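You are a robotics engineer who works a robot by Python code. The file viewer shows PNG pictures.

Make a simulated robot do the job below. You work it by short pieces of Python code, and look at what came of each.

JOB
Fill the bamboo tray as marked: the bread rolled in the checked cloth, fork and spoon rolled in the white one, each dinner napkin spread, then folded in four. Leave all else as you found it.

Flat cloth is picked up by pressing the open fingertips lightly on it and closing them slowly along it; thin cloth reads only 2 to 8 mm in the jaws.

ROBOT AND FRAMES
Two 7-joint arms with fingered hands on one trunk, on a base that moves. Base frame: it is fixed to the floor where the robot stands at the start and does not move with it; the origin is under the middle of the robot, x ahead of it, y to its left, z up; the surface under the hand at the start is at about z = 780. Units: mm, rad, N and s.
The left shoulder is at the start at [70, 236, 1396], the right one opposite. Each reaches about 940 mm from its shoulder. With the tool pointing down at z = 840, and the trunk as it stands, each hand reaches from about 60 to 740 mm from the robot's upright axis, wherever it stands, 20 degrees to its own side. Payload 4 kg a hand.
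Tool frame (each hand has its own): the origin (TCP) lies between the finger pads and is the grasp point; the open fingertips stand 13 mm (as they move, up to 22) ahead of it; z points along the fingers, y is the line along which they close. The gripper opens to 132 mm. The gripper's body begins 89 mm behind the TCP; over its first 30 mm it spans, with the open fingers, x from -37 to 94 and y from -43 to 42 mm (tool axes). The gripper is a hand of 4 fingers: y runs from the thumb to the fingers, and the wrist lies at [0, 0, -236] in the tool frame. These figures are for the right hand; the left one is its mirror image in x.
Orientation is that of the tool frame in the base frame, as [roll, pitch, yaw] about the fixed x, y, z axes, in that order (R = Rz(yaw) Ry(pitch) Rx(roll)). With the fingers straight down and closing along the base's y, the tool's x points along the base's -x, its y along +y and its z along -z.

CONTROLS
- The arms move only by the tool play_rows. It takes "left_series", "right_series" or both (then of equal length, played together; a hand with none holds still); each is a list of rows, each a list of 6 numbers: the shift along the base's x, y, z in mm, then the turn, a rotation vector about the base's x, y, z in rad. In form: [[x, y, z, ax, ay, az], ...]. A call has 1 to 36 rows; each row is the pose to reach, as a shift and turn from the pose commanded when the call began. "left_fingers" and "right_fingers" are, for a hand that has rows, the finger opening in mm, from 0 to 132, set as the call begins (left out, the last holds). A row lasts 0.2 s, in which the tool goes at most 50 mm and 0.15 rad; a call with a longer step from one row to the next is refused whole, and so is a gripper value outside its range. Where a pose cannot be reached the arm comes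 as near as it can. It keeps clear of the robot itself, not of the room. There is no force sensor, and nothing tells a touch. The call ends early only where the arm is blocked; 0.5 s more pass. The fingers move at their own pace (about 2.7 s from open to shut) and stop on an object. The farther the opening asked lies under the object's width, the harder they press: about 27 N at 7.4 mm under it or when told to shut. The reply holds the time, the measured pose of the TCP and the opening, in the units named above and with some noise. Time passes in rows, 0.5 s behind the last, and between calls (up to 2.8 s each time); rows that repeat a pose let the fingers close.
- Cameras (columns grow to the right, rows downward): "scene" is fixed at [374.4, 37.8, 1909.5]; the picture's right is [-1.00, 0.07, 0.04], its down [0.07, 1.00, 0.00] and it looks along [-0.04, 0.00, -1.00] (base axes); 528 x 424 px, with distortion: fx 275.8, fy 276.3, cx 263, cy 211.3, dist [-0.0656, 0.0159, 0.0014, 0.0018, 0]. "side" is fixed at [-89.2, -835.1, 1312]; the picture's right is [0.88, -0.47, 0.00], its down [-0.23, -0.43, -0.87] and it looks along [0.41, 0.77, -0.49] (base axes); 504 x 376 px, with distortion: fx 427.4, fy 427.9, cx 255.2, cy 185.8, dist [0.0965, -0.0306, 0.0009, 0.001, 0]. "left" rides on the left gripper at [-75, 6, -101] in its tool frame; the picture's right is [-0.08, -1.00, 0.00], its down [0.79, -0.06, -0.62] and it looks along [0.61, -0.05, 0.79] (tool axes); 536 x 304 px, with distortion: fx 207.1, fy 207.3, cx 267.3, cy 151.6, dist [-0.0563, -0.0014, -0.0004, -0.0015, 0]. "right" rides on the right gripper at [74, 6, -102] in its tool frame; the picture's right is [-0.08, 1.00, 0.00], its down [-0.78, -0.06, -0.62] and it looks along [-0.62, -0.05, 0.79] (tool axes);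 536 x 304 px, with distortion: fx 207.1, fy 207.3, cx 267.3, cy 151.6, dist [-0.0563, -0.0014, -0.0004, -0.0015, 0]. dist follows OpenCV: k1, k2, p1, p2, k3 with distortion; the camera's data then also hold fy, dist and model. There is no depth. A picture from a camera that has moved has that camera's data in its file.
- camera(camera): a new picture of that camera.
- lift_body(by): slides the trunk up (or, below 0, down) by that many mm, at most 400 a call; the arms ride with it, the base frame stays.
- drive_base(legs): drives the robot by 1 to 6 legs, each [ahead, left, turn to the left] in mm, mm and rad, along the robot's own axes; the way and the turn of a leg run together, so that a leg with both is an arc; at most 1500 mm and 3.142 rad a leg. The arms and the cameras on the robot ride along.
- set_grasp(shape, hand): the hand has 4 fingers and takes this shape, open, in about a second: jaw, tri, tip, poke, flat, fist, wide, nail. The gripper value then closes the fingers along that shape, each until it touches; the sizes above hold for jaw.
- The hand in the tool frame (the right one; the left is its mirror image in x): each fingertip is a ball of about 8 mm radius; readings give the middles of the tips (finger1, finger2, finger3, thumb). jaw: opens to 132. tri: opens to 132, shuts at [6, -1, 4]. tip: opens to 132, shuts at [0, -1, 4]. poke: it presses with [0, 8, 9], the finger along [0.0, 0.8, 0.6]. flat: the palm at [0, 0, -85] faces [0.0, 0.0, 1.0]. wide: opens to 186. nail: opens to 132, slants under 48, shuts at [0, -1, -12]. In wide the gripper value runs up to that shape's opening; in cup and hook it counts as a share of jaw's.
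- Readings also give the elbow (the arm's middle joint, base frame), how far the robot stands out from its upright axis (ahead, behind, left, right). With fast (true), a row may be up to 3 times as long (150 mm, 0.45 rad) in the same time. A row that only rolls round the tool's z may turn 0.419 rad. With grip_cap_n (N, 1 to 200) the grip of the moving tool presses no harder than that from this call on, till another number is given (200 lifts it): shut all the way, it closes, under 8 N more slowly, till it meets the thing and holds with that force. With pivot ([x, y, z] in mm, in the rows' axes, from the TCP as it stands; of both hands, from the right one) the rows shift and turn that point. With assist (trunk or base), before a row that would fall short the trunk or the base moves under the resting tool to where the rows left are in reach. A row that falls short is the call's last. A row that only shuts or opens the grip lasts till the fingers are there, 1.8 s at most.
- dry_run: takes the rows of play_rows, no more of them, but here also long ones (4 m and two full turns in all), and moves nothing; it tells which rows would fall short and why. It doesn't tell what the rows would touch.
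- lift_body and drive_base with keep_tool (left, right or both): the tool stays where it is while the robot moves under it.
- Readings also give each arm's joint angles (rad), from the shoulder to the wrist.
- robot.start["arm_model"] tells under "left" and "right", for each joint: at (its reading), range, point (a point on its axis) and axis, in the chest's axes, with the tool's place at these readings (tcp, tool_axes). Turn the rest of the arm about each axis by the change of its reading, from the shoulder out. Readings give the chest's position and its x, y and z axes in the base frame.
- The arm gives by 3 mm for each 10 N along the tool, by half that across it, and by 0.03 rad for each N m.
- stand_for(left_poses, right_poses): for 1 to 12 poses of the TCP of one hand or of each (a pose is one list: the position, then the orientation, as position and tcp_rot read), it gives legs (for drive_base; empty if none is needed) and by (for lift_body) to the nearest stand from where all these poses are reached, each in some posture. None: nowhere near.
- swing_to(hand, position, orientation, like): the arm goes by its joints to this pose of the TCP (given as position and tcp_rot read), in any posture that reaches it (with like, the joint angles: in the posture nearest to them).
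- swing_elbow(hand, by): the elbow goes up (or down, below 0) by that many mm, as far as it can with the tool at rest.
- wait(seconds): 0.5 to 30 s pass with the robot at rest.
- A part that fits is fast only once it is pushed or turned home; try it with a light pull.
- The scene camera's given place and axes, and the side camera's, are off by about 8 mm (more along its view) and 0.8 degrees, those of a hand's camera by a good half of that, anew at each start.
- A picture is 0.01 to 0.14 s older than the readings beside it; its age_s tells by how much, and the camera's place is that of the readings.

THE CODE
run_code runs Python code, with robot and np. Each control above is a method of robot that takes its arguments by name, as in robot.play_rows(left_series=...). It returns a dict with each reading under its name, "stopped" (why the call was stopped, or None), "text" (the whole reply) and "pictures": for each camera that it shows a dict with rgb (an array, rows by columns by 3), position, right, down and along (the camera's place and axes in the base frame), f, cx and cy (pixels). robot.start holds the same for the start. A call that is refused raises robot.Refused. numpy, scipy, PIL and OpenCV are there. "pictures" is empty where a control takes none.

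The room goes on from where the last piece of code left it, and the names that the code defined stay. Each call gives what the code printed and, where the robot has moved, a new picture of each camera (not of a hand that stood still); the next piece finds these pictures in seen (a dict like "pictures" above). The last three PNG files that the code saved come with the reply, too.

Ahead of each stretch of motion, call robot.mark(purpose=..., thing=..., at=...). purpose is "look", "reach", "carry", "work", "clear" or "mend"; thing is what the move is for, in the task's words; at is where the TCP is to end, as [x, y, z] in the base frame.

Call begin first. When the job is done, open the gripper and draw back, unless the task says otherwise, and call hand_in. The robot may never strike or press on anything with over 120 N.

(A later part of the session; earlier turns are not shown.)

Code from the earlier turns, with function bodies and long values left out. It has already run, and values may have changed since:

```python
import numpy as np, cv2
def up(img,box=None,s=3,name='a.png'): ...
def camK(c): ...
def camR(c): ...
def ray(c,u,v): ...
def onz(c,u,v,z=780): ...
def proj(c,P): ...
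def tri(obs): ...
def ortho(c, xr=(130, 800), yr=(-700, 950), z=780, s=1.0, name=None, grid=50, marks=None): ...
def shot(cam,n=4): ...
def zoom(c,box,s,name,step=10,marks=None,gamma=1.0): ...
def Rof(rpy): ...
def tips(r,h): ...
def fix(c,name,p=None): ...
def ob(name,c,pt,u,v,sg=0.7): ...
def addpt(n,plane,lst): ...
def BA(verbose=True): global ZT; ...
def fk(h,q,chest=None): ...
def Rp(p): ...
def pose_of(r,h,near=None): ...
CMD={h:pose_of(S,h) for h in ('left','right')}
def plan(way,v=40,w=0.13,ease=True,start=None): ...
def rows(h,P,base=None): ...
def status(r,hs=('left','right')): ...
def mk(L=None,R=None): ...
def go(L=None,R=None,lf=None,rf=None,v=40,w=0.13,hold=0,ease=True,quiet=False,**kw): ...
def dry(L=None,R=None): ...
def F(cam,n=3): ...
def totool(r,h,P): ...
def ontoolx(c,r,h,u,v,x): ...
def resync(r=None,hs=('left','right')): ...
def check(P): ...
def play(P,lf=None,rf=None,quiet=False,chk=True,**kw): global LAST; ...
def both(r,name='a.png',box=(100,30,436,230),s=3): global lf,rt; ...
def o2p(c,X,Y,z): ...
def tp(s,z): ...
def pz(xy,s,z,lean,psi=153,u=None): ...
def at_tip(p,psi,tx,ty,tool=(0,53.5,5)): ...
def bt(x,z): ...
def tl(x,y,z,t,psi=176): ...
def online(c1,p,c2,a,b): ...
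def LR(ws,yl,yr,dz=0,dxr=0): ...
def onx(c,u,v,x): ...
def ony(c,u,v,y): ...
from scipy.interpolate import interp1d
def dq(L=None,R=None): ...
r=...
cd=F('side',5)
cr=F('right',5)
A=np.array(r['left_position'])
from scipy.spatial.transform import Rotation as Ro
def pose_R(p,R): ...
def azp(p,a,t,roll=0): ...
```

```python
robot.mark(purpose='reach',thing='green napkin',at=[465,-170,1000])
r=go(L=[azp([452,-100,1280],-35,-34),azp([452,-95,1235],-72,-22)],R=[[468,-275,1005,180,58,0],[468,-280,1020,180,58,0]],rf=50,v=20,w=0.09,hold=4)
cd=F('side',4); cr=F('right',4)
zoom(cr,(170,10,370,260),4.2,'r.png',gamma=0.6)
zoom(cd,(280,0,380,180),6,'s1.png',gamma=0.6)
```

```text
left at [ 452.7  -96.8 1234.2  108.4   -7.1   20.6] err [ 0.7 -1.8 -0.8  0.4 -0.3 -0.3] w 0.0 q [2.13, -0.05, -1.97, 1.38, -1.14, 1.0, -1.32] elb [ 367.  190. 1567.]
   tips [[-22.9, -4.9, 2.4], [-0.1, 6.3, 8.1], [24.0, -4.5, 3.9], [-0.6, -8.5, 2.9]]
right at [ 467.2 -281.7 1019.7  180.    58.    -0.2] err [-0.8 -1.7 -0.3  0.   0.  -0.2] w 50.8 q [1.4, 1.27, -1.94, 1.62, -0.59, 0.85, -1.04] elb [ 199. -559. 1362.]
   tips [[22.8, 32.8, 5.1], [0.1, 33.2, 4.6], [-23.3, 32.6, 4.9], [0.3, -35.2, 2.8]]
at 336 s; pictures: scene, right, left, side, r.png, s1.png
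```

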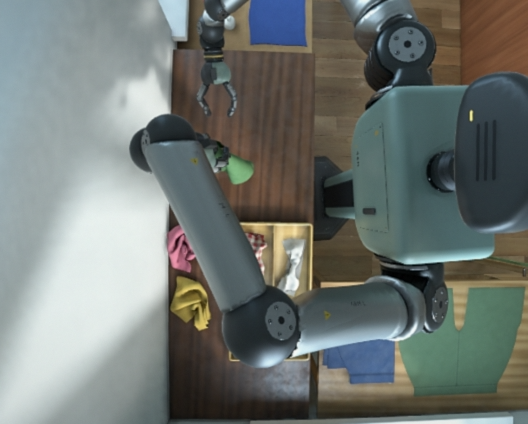

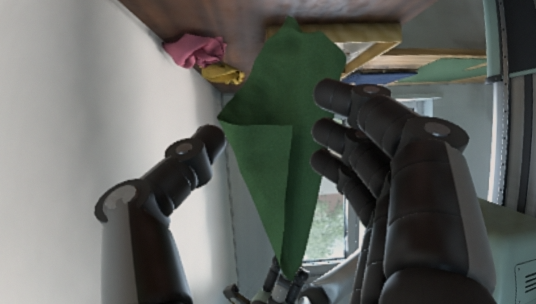

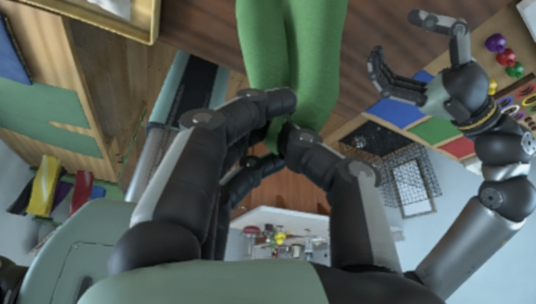

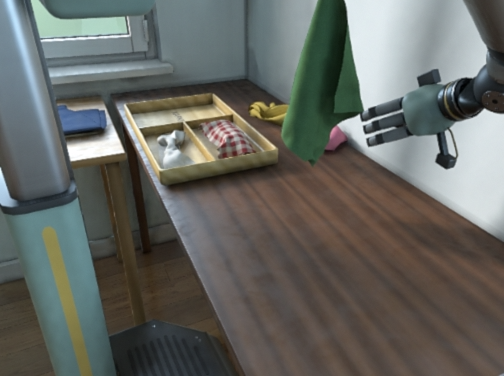

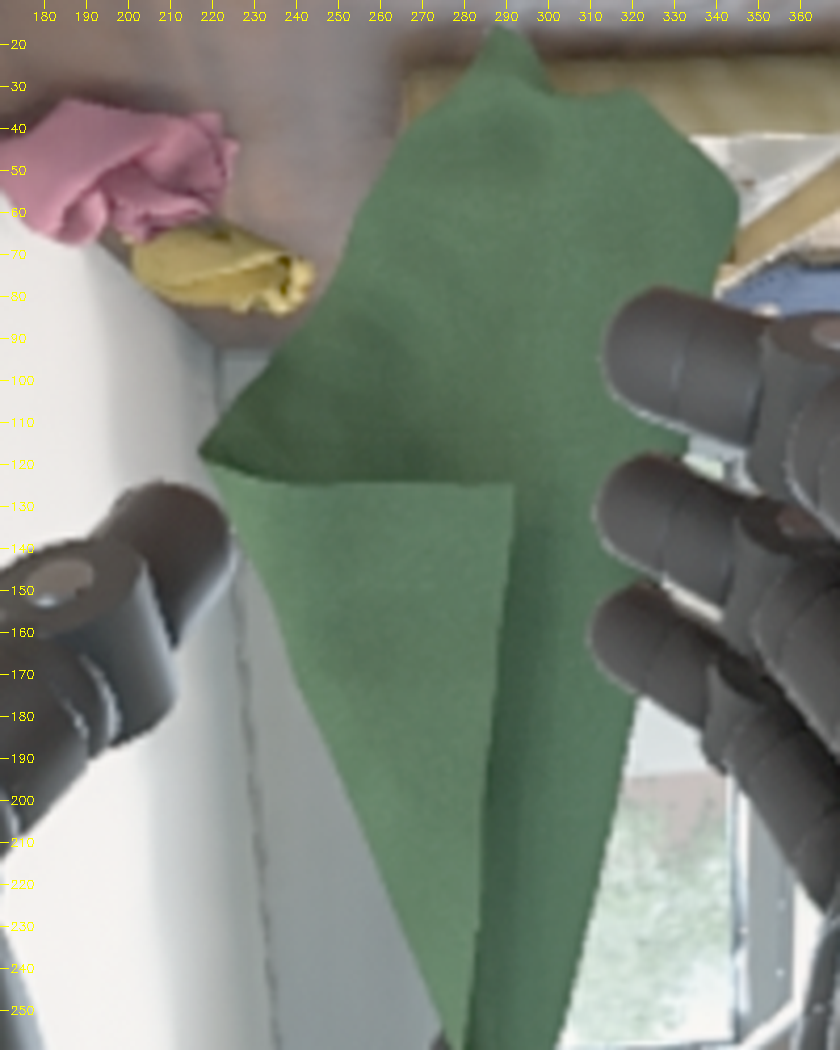

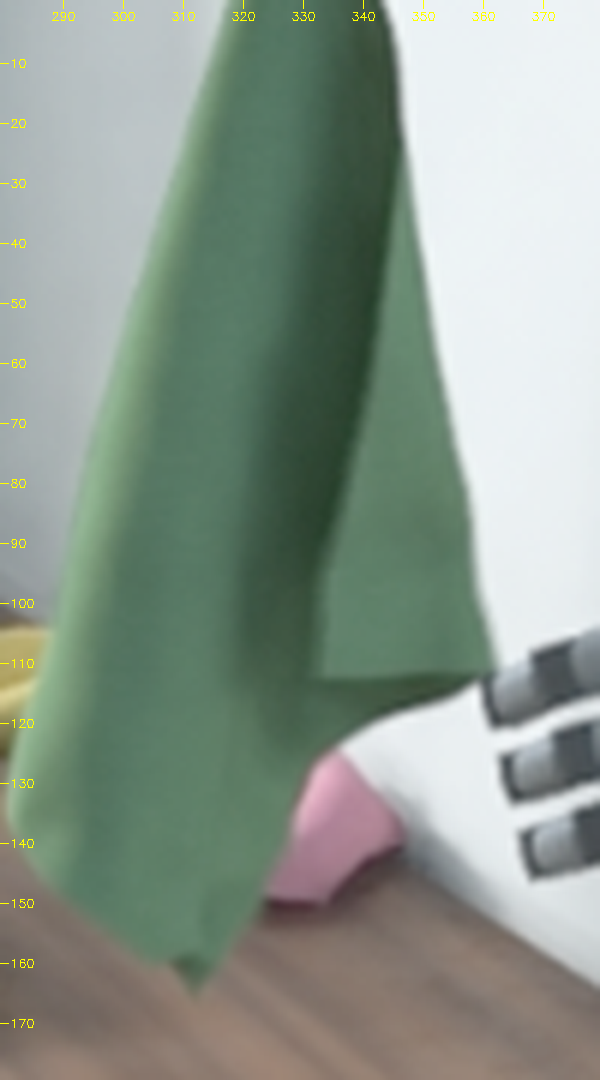

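```python
A=np.array(r['left_position'])
pts={}
for nm,a,b in [('corner',(292,125),(331.3,112.7)),('foldend',(216.5,117),(362.5,111.5)),('bottom',(288,15.5),(312,165)),('b2',(320,31),(292,152)),('b3',(345,58),(280.5,137))]:
    p,e=tri([(cr,*a),(cd,*b)]); pts[nm]=p; print(nm,p,np.round(e,1),'dist',np.linalg.norm(p-A).round(0))
def curve_match(c1,P1,c2,P2):
    P2=np.array(P2,float); f=interp1d(np.arange(len(P2)),P2,axis=0); out=[]
    for p in P1:
        best=min((tri([(c1,*p),(c2,*f(t))]) for t in np.linspace(0,len(P2)-1,120)),key=lambda a:a[1][0]); out.append((best[0].round(0),round(best[1][0],1)))
    return out
print('flap edge',curve_match(cr,[(289,160),(286,200),(283,240)],cd,[(331.3,112.7),(333,98),(338,75),(342,55),(346,27)]))
print('main edge',curve_match(cr,[(228,102),(245,80),(255,58),(266,39),(281,28)],cd,[(362.5,111.5),(352,116),(343,119),(333,125),(329,134),(325,145),(320,155),(312,165)]))
cs=F('scene',3); zoom(cs,(170,110,270,200),9,'c.png',gamma=0.6)
```

```text
corner [ 442.3 -159.  1011.5] [0.3 0.3] dist 231.0
foldend [ 530.8 -152.4  996.3] [0.1 0.1] dist 257.0
bottom [ 436.4 -114.6  870.2] [2.5 2.5] dist 365.0
b2 [393.6 -96.4 895. ] [11.6 11.6] dist 344.0
b3 [361.6 -95.2 935.2] [13.6 13.6] dist 313.0
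flap edge [(array([ 448., -155., 1053.]), 0.3), (array([ 454., -156., 1101.]), 0.2), (array([ 460., -153., 1155.]), 0.3)]
main edge [(array([ 522., -122.,  976.]), 0.1), (array([502., -89., 941.]), 0.2), (array([485., -96., 913.]), 0.2), (array([ 467., -103.,  891.]), 0.1), (array([ 446., -114.,  882.]), 0.1)]
at 336 s; pictures: c.png
```

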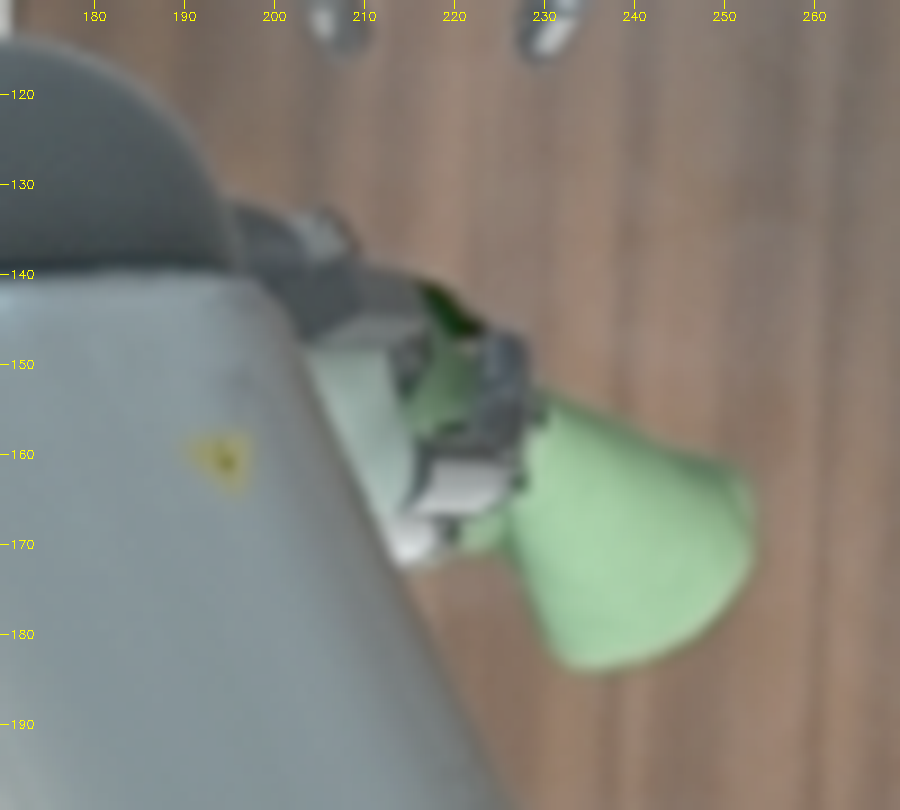

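```python
robot.mark(purpose='reach',thing='green napkin',at=[494,-141,1029])
Lw=[azp([452,-96,1235],-55,-25),azp([452,-97,1235],-36,-28)]
Rw=[azp([440,-250,1025],-22,72),azp([435,-203,1030],-44,86)]
r=go(L=Lw,R=Rw,rf=40,v=20,w=0.10,hold=4)
cd=F('side',4); cr=F('right',4)
zoom(cr,(170,10,370,260),4.2,'r.png',gamma=0.6)
zoom(cd,(280,0,400,180),6,'s1.png',gamma=0.6)
```

```text
left at [ 453.   -96.7 1234.5  144.5  -22.6   16.1] err [ 1.   0.3 -0.5  0.5  0.1 -0.4] w 0.0 q [1.92, 0.24, -1.67, 1.62, -1.12, 0.66, -0.62] elb [ 394.  288. 1513.]
   tips [[-22.9, -4.9, 2.4], [-0.1, 6.3, 8.1], [24.0, -4.5, 3.9], [0.3, -6.9, 2.6]]
right at [ 434.  -203.  1030.5  135.9   61.5  -60. ] err [-1.   0.   0.5 -0.1 -0.3 -0.3] w 39.5 q [0.78, 1.29, -2.05, 2.01, 0.86, 0.31, -0.68] elb [ 146. -562. 1302.]
   tips [[22.9, 28.0, 4.9], [0.4, 27.7, 6.4], [-22.5, 28.5, 4.9], [0.4, -30.2, 3.9]]
at 340 s; pictures: scene, right, left, side, r.png, s1.png
```

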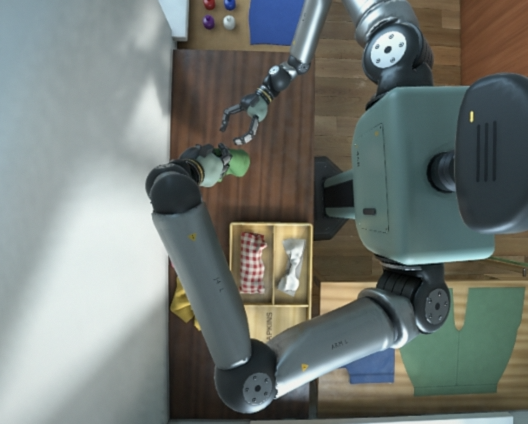

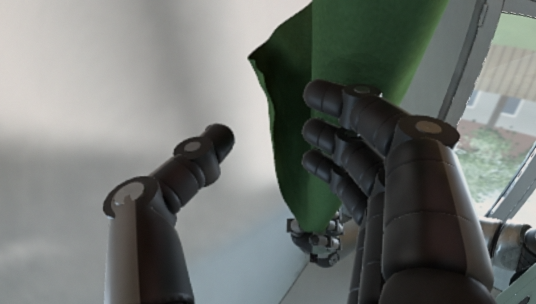

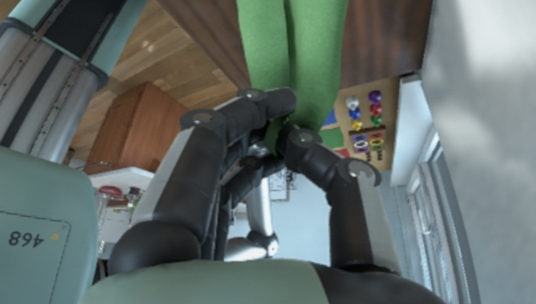

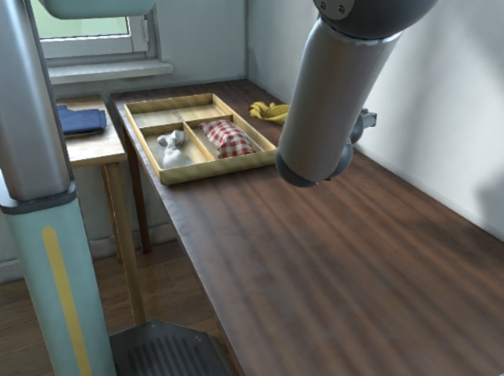

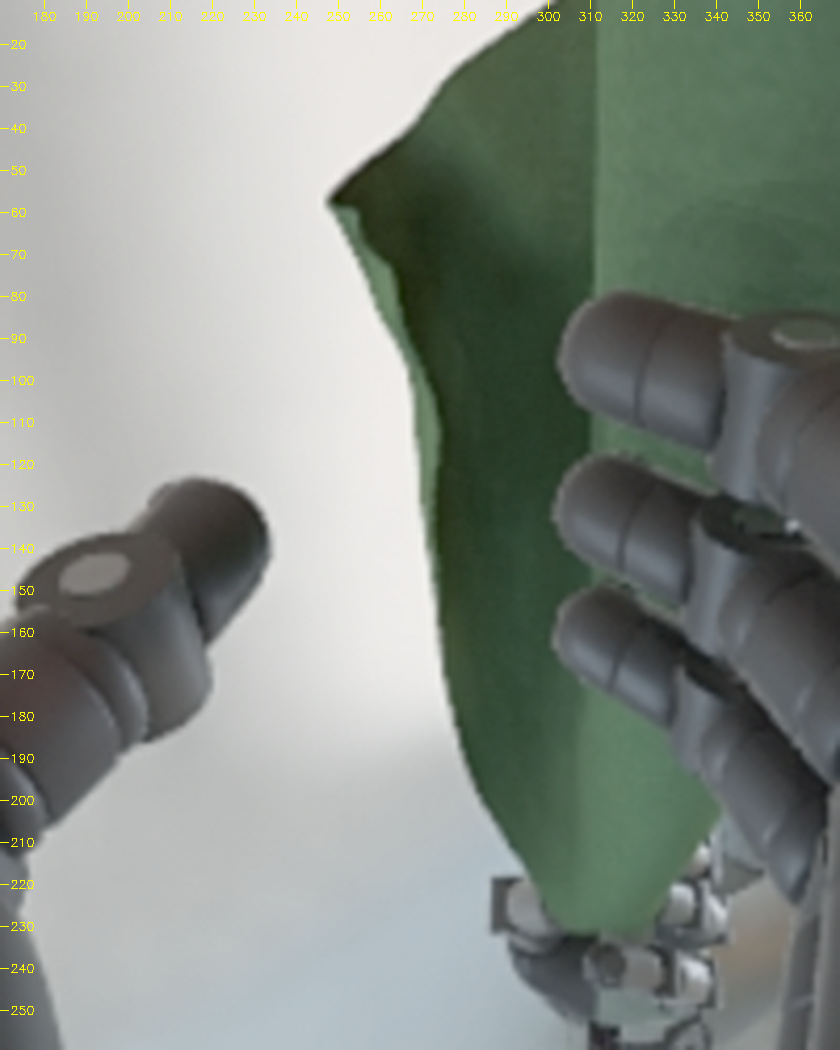

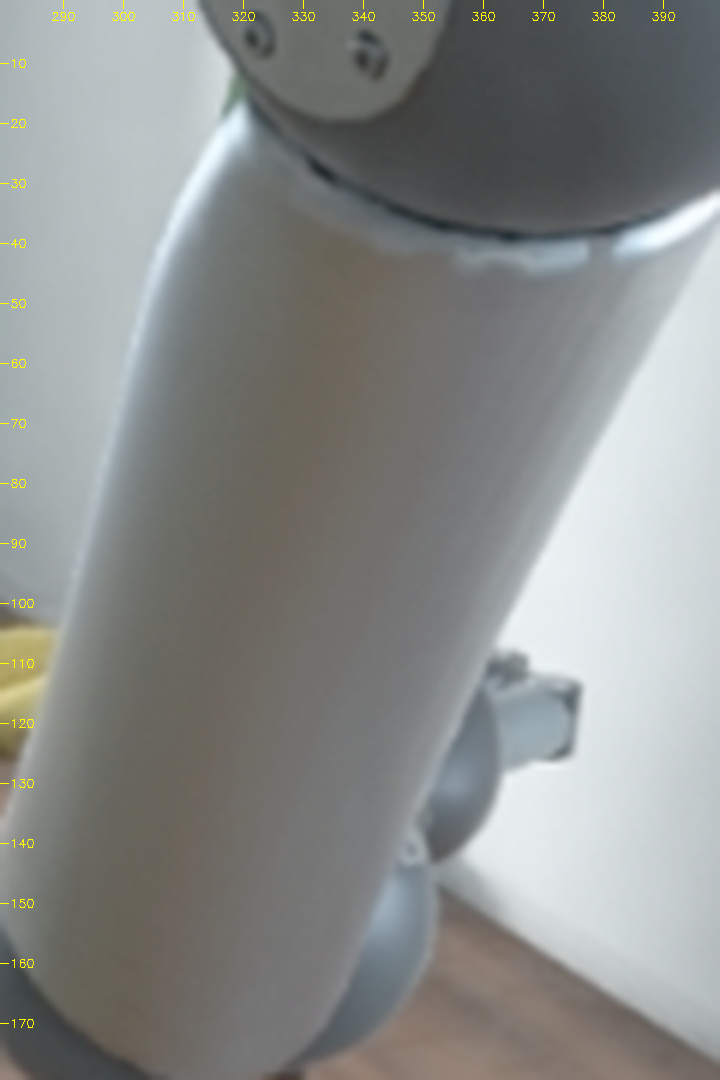

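```python
A2=np.array(r['left_position']); Rz=Ro.from_euler('z',36,degrees=True).as_matrix()
for k in ('corner','foldend'):
    p=A2+Rz@(pts[k]-A); print(k,p.round(0),np.round(proj(cr,p),1))
Rt=Rp(CMD['right']); T=np.array(r['right_position'])
for uv in [(248,57),(254,59),(263,73),(274,112)]:
    d=ray(cr,*uv); d=d[1] if isinstance(d,tuple) else d
    o=np.array(cr['position'])
    print(uv,[(np.round(o+d*s).tolist(),np.round(Rt.T@(o+d*s-T)).tolist()) for s in (170,200,260)])
zoom(cr,(235,40,295,140),10,'r.png',gamma=0.6)
```

```text
corner [ 481. -153. 1012.] [[266.5  73.2]]
foldend [549. -96. 997.] [[258.6  41.2]]
(248, 57) [([487.0, -166.0, 998.0], [28.0, -12.0, 66.0]), ([510.0, -147.0, 1002.0], [22.0, -15.0, 95.0]), ([555.0, -109.0, 1012.0], [8.0, -22.0, 153.0])]
(254, 59) [([484.0, -163.0, 999.0], [27.0, -8.0, 66.0]), ([506.0, -143.0, 1004.0], [19.0, -10.0, 95.0]), ([550.0, -104.0, 1014.0], [5.0, -15.0, 153.0])]
(263, 73) [([478.0, -160.0, 1010.0], [16.0, -2.0, 63.0]), ([500.0, -140.0, 1017.0], [7.0, -3.0, 92.0]), ([542.0, -100.0, 1030.0], [-10.0, -6.0, 149.0])]
(274, 112) [([467.0, -162.0, 1039.0], [-12.0, 5.0, 52.0]), ([486.0, -142.0, 1051.0], [-26.0, 5.0, 79.0]), ([525.0, -103.0, 1074.0], [-53.0, 4.0, 132.0])]
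at 340 s; pictures: r.png
```

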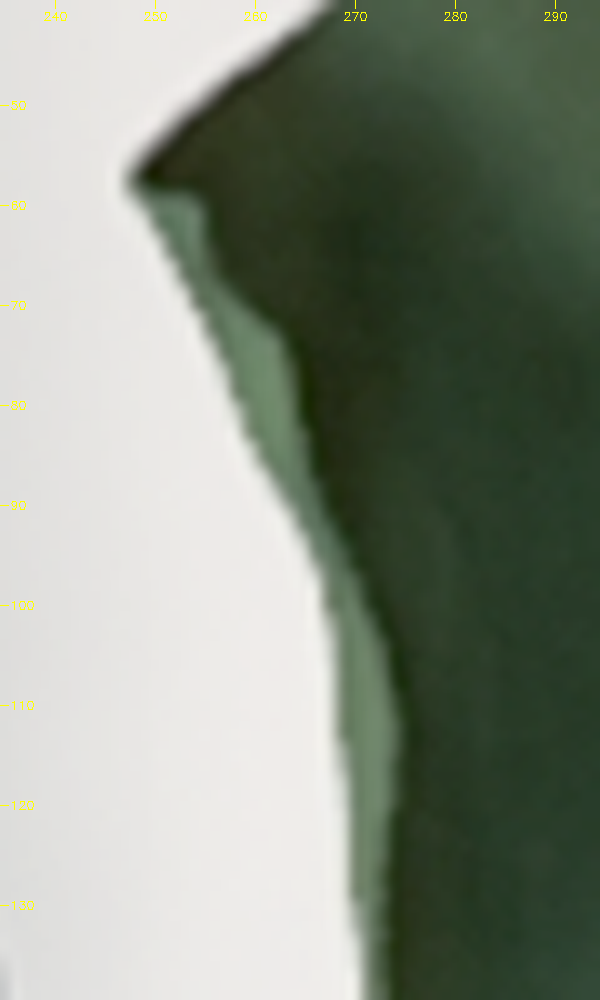

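```python
p=np.array(CMD['right'][:3])+Rt@np.array([-4,-2,81]); tgt=list(p)+list(CMD['right'][3:]); print(np.round(tgt,1))
r=go(R=[tgt],v=14,quiet=True)
r=go(R=[tgt],rf=0,hold=4,grip_cap_n=10)
cr=F('right',3); cl=F('left',3)
zoom(cr,(170,10,370,260),4.2,'r.png',gamma=0.6)
```

```text
[ 492.8 -146.1 1028.3  136.    61.9  -59.7]
right at [ 492.8 -146.9 1028.3  135.8   61.4  -60.1] err [ 0.  -0.8 -0.  -0.2 -0.5 -0.4] w 0.0 q [0.83, 1.13, -1.96, 1.95, 0.79, 0.16, -0.65] elb [ 192. -539. 1266.]
   tips [[23.4, -2.0, 3.4], [-0.5, 10.4, 7.0], [-23.7, -2.4, 3.7], [0.4, -6.6, 4.6]]
at 348 s; pictures: scene, right, side, r.png
```

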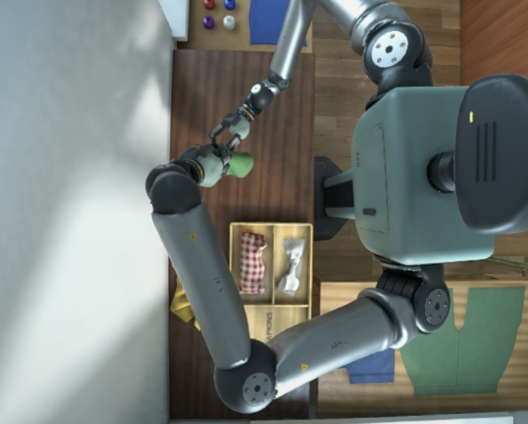

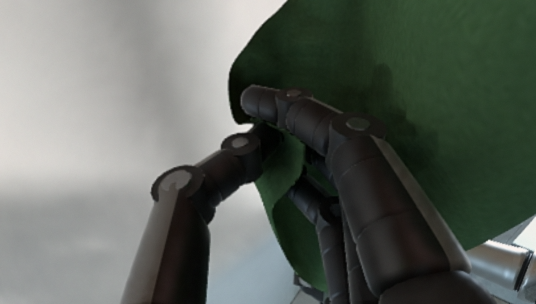

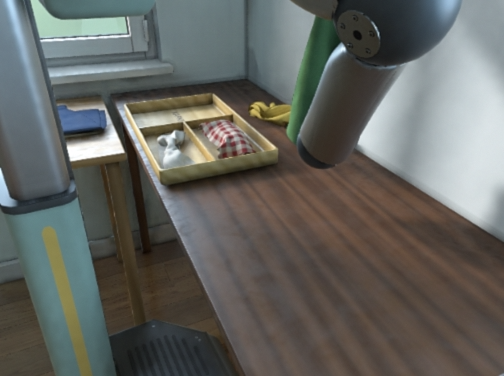

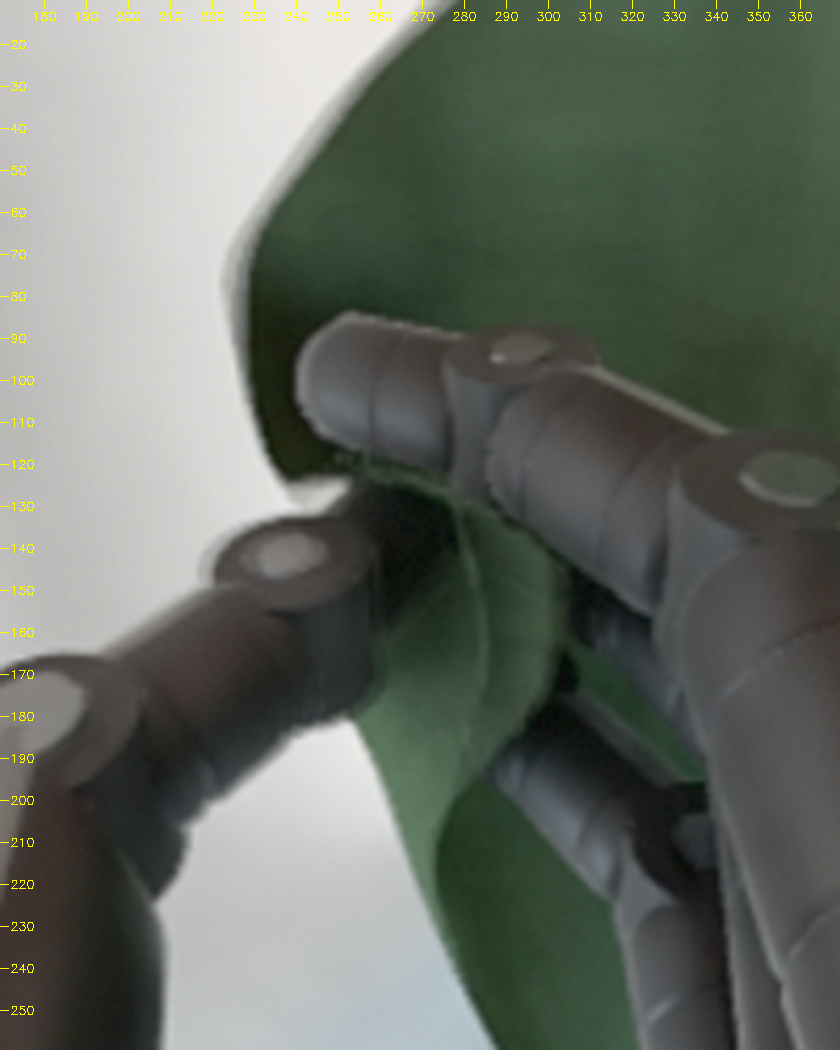

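```python
robot.mark(purpose='work',thing='green napkin',at=[450,-275,1200])
Lw=[azp([451,-85,1220],-18,-32),azp([450,-65,1200],0,-35)]
Rw=[azp([470,-235,1090],-24,55),azp([450,-277,1200],0,20)]
r=go(L=Lw,R=Rw,v=22,w=0.11,hold=4)
cd=F('side',4); cr=F('right',3); cl=F('left',3); cs=F('scene',3)
zoom(cd,(270,0,440,200),5,'s1.png',gamma=0.6)
zoom(cl,(130,0,430,220),3.4,'l.png',gamma=0.6)
zoom(cr,(100,0,400,220),3.4,'r.png',gamma=0.6)
```

```text
left at [ 450.1  -66.  1199.9  180.3  -34.5   -0.2] err [ 0.1 -1.  -0.1  0.3  0.5 -0.2] w 0.0 q [1.74, 0.55, -1.56, 2.04, -0.98, 0.18, 0.03] elb [ 377.  391. 1449.]
   tips [[-22.9, -4.9, 2.4], [-0.1, 6.3, 8.1], [24.0, -4.5, 3.9], [0.3, -6.9, 2.6]]
right at [ 449.5 -277.8 1200.3  180.2   19.9   -0.1] err [-0.5 -0.8  0.3  0.2 -0.1 -0.1] w 0.0 q [1.95, 1.21, -1.68, 2.05, -1.44, 0.45, -0.66] elb [ 212. -548. 1450.]
   tips [[23.3, -4.4, 2.6], [0.1, 12.4, 8.3], [-22.6, -5.0, 2.9], [0.2, -2.2, 1.5]]
at 353 s; pictures: scene, right, left, side, s1.png, l.png, r.png
```

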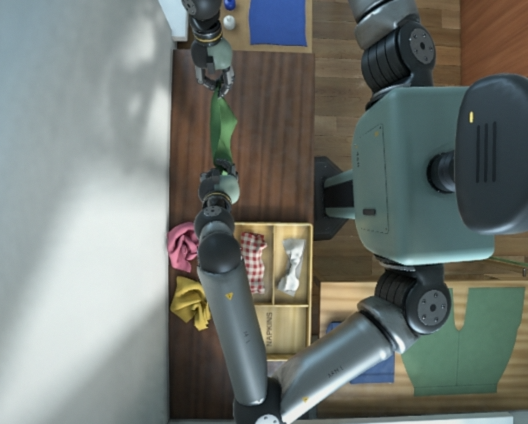

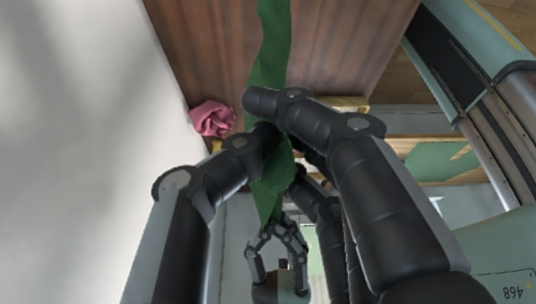

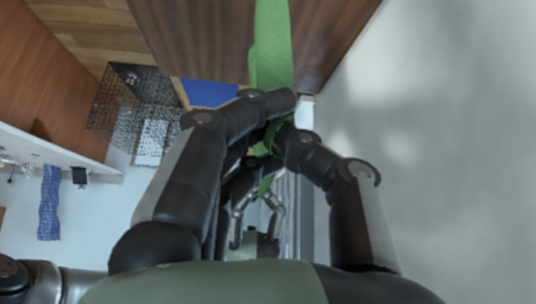

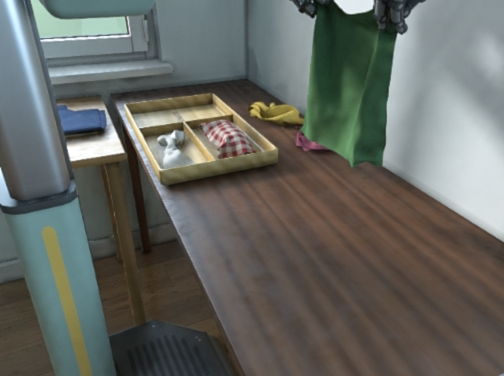

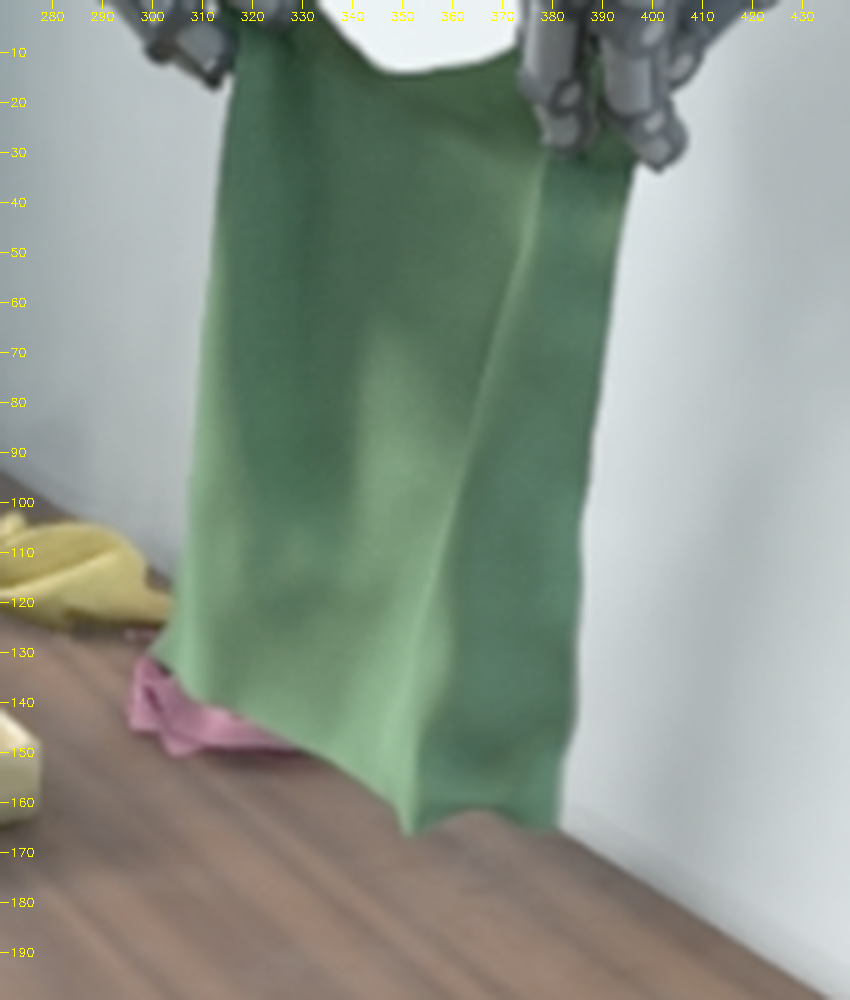

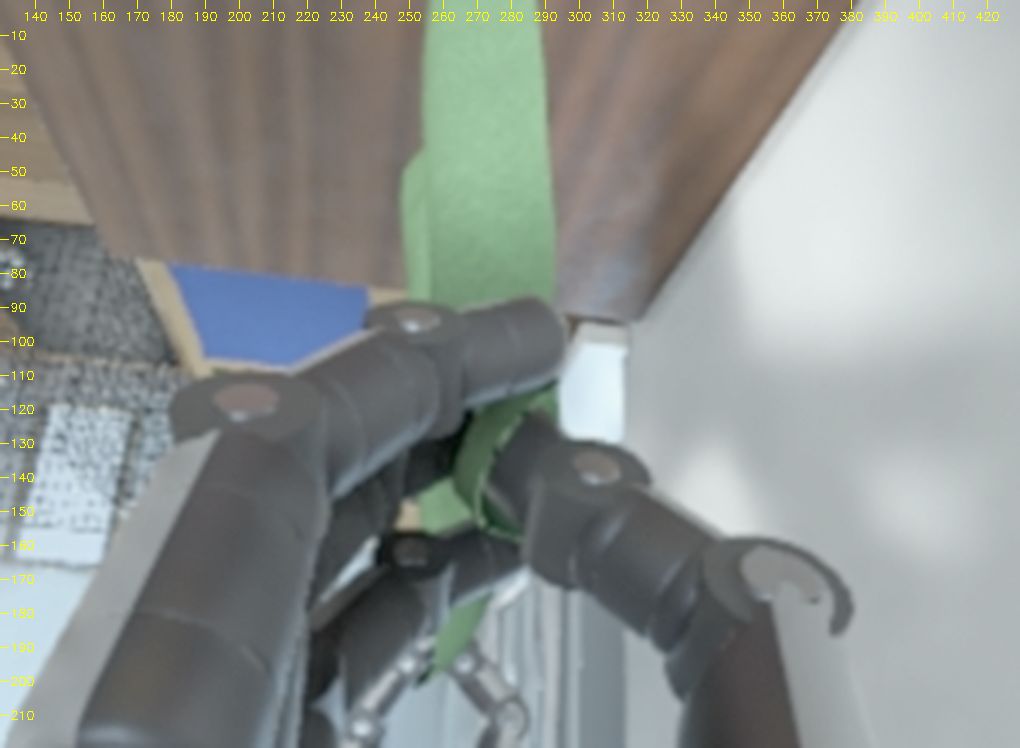

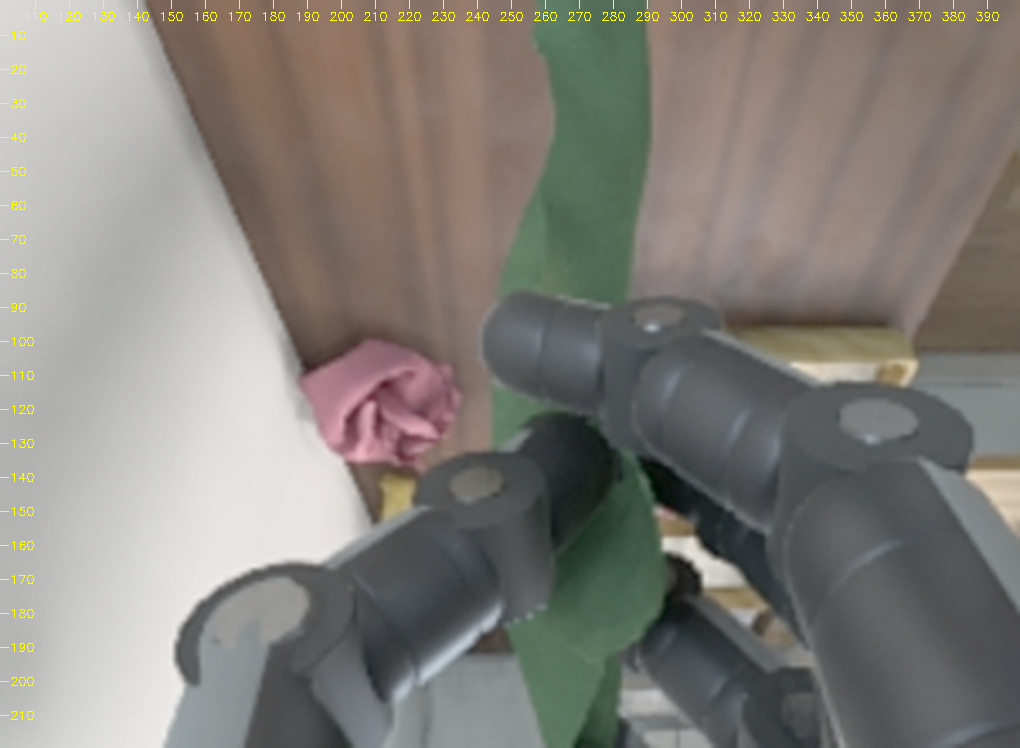

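```python
for p in [(298,131),(309,139),(352,167),(381,166),(350,14)]:
    print(p,[onx(cd,*p,x).round(0) for x in (425,450,475)])
zoom(cs,(190,80,260,185),9,'c.png',gamma=0.6)
print(tips(r,'left'),tips(r,'right'))
```

```text
(298, 131) [array([425., -66., 941.]), array([450., -29., 923.]), array([475.,   8., 905.])]
(309, 139) [array([ 425., -111.,  939.]), array([450., -76., 920.]), array([475., -41., 902.])]
(352, 167) [array([ 425., -260.,  936.]), array([ 450., -232.,  917.]), array([ 475., -204.,  899.])]
(381, 166) [array([ 425., -333.,  971.]), array([ 450., -309.,  954.]), array([ 475., -284.,  937.])]
(350, 14) [array([ 425., -205., 1204.]), array([ 450., -175., 1199.]), array([ 475., -144., 1193.])]
[[ 454.9  -48.5 1184.9]
 [ 443.8  -70.5 1193.2]
 [ 454.7  -88.  1210.3]
 [ 457.   -67.7 1197.9]] [[ 454.  -298.8 1189.9]
 [ 437.1 -275.1 1192.4]
 [ 454.4 -255.5 1205.3]
 [ 451.7 -277.5 1198.8]]
at 353 s; pictures: c.png
```

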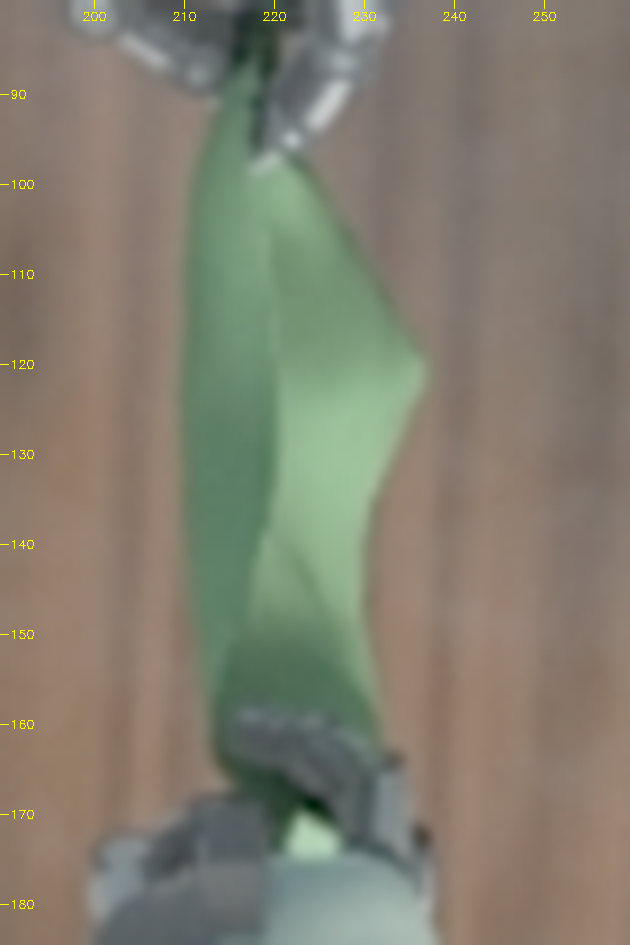

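```python
robot.mark(purpose='work',thing='green napkin',at=[300,-155,803])
def two(ws):
    # rows: x,z,half-spacing,outward tilt L,outward tilt R,ty ; centre line yc
    return dict(L=[[w[0],w[6]+w[2],w[1],180,-w[3],w[5]] for w in ws],R=[[w[0],w[6]-w[2],w[1],180,w[4],w[5]] for w in ws])
ws=[(540,1160,118,35,20,0,-160),(600,1110,120,35,20,0,-155),(580,1070,120,33,20,0,-155),(500,985,120,30,18,-5,-155),(390,870,120,25,14,-12,-155),(330,815,120,20,10,-18,-155),(305,806,120,18,8,-18,-155)]
K=two(ws); print(dq(K['L'],K['R']))
r=go(**K,v=24,grip_cap_n=7.5)
cs=F('scene',4); cd=F('side',3); cl=F('left',2); cr=F('right',2)
ortho(cs,(230,680),(-380,80),783,2.2,'o1.png',50)
zoom(cd,(200,130,480,300),3.7,'s1.png',gamma=0.7)
both(r,'a.png')
```

```text
OK
left at [305.8 -36.6 806.9 180.3 -18.  -18.5] err [ 0.8 -1.6  0.9  0.3 -0.  -0.5] w 0.0 q [0.99, 0.33, -2.15, 1.92, -0.37, -1.0, -0.54] elb [ 340.  326. 1198.]
   tips [[-22.9, -2.9, 3.7], [-0.1, 6.3, 8.1], [23.6, -3.5, 3.1], [0.3, -6.9, 2.6]]
right at [ 304.4 -274.1  806.9  180.5    8.   -18. ] err [-0.6  0.9  0.9  0.5  0.  -0. ] w 0.0 q [0.95, 1.19, -2.18, 2.11, -0.04, -0.7, -1.31] elb [ 185. -551. 1291.]
   tips [[23.4, -3.7, 3.9], [0.1, 12.4, 8.3], [-22.3, -3.5, 3.2], [0.2, -2.2, 1.5]]
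at 359 s; pictures: scene, right, left, side, o1.png, s1.png, a.png
```

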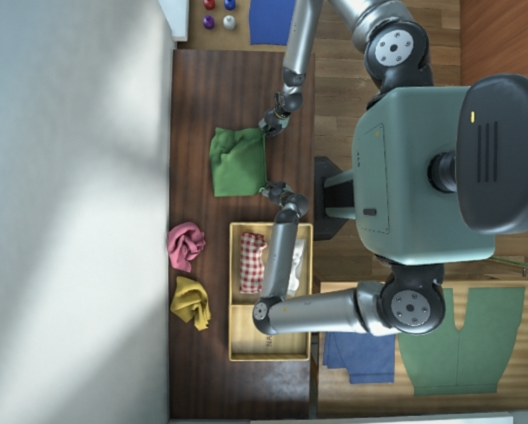

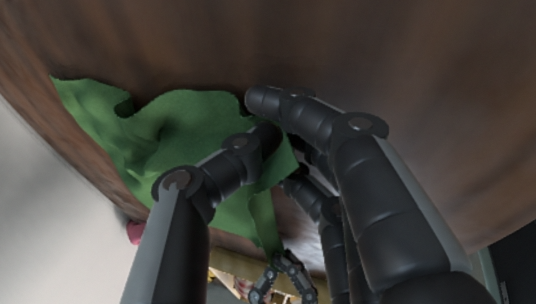

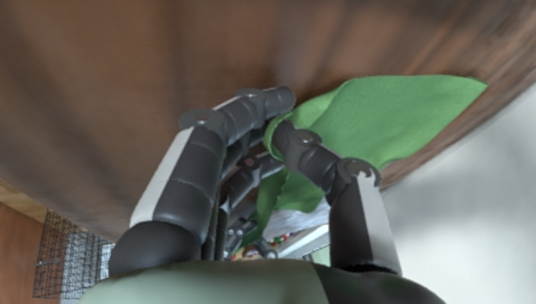

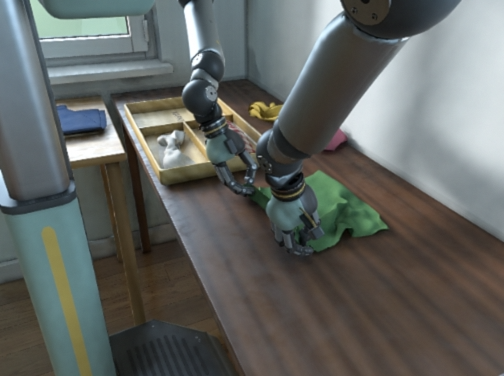

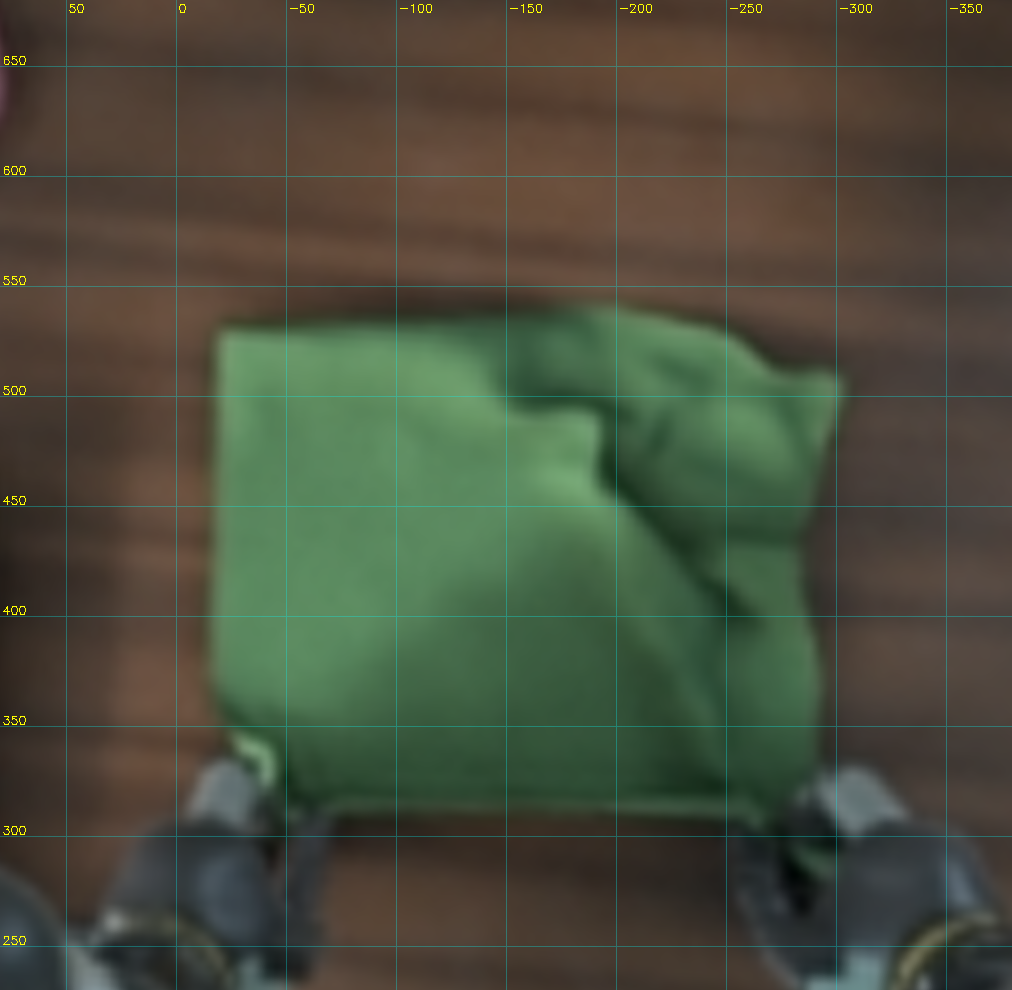

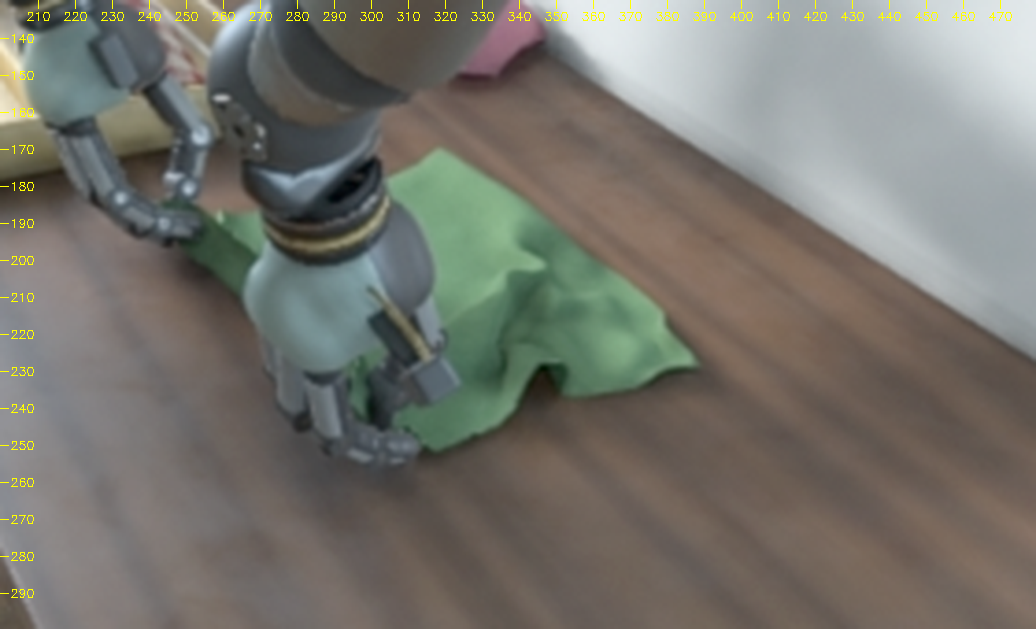

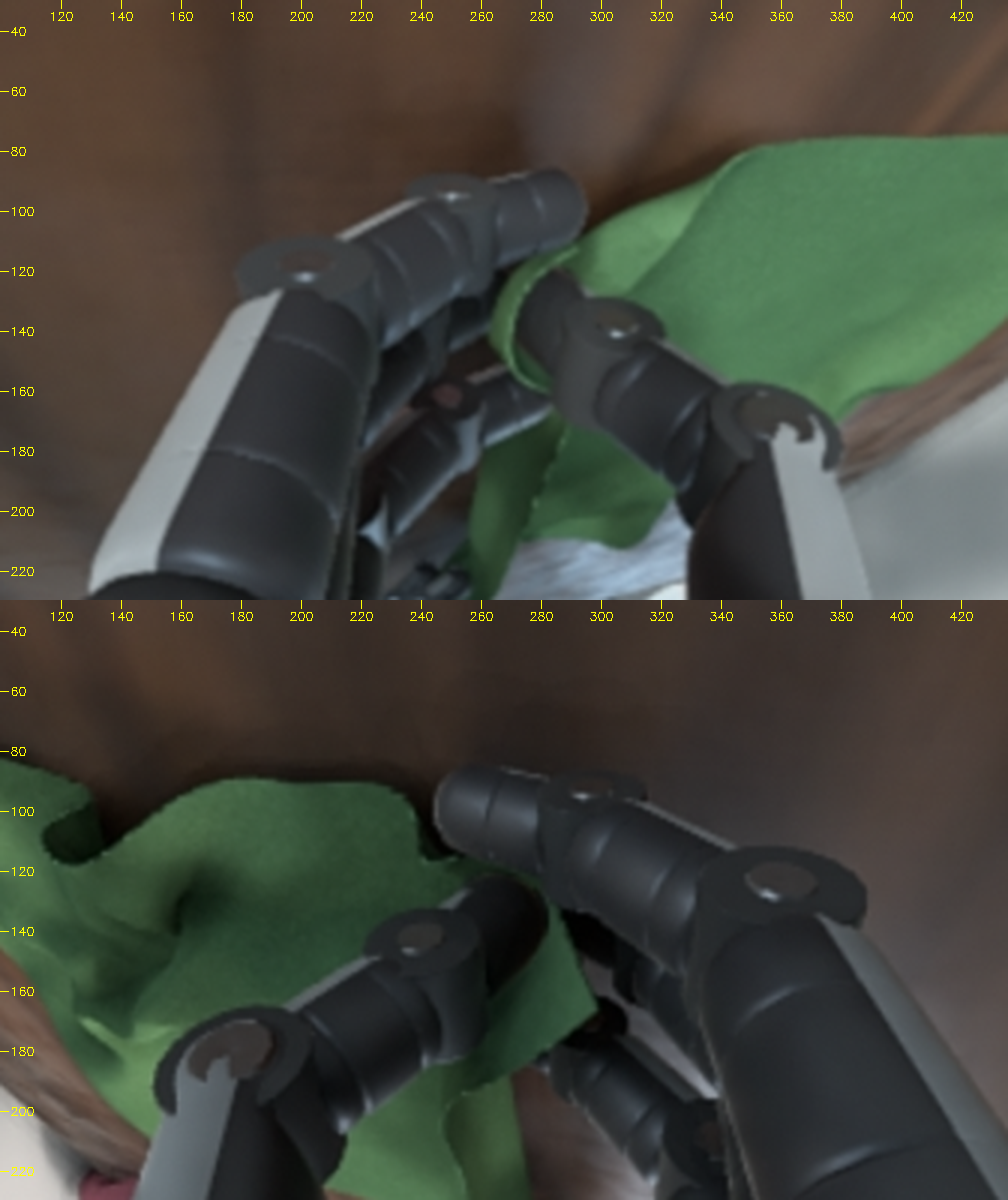

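```python
ws=[(296,808,115,12,6,-28,-155),(283,803,115,8,4,-38,-155)]
K=two(ws); print(dq(K['L'],K['R']))
r=go(**K,v=10)
cs=F('scene',4); cd=F('side',3)
ortho(cs,(200,650),(-380,80),783,2.2,'o1.png',50)
both(r,'a.png',box=(120,30,456,280))
```

```text
OK
left at [284.2 -38.5 802.8 180.2  -7.6 -38.3] err [ 1.2  1.5 -0.2  0.2  0.4 -0.3] w 0.0 q [0.88, 0.08, -2.29, 1.82, -0.35, -1.53, -0.45] elb [ 321.  243. 1157.]
   tips [[-22.9, -2.9, 3.7], [-0.1, 6.3, 8.1], [23.6, -3.5, 3.1], [0.3, -6.9, 2.6]]
right at [ 282.3 -270.6  802.3  180.1    3.8  -38. ] err [-0.7 -0.6 -0.7  0.1 -0.2  0. ] w 0.0 q [0.47, 1.05, -2.15, 2.02, 1.04, -0.73, -2.09] elb [ 144. -523. 1214.]
   tips [[23.4, -3.7, 3.9], [0.1, 12.4, 8.3], [-22.8, -3.3, 3.4], [0.2, -2.2, 1.5]]
at 361 s; pictures: scene, right, left, side, o1.png, a.png
```

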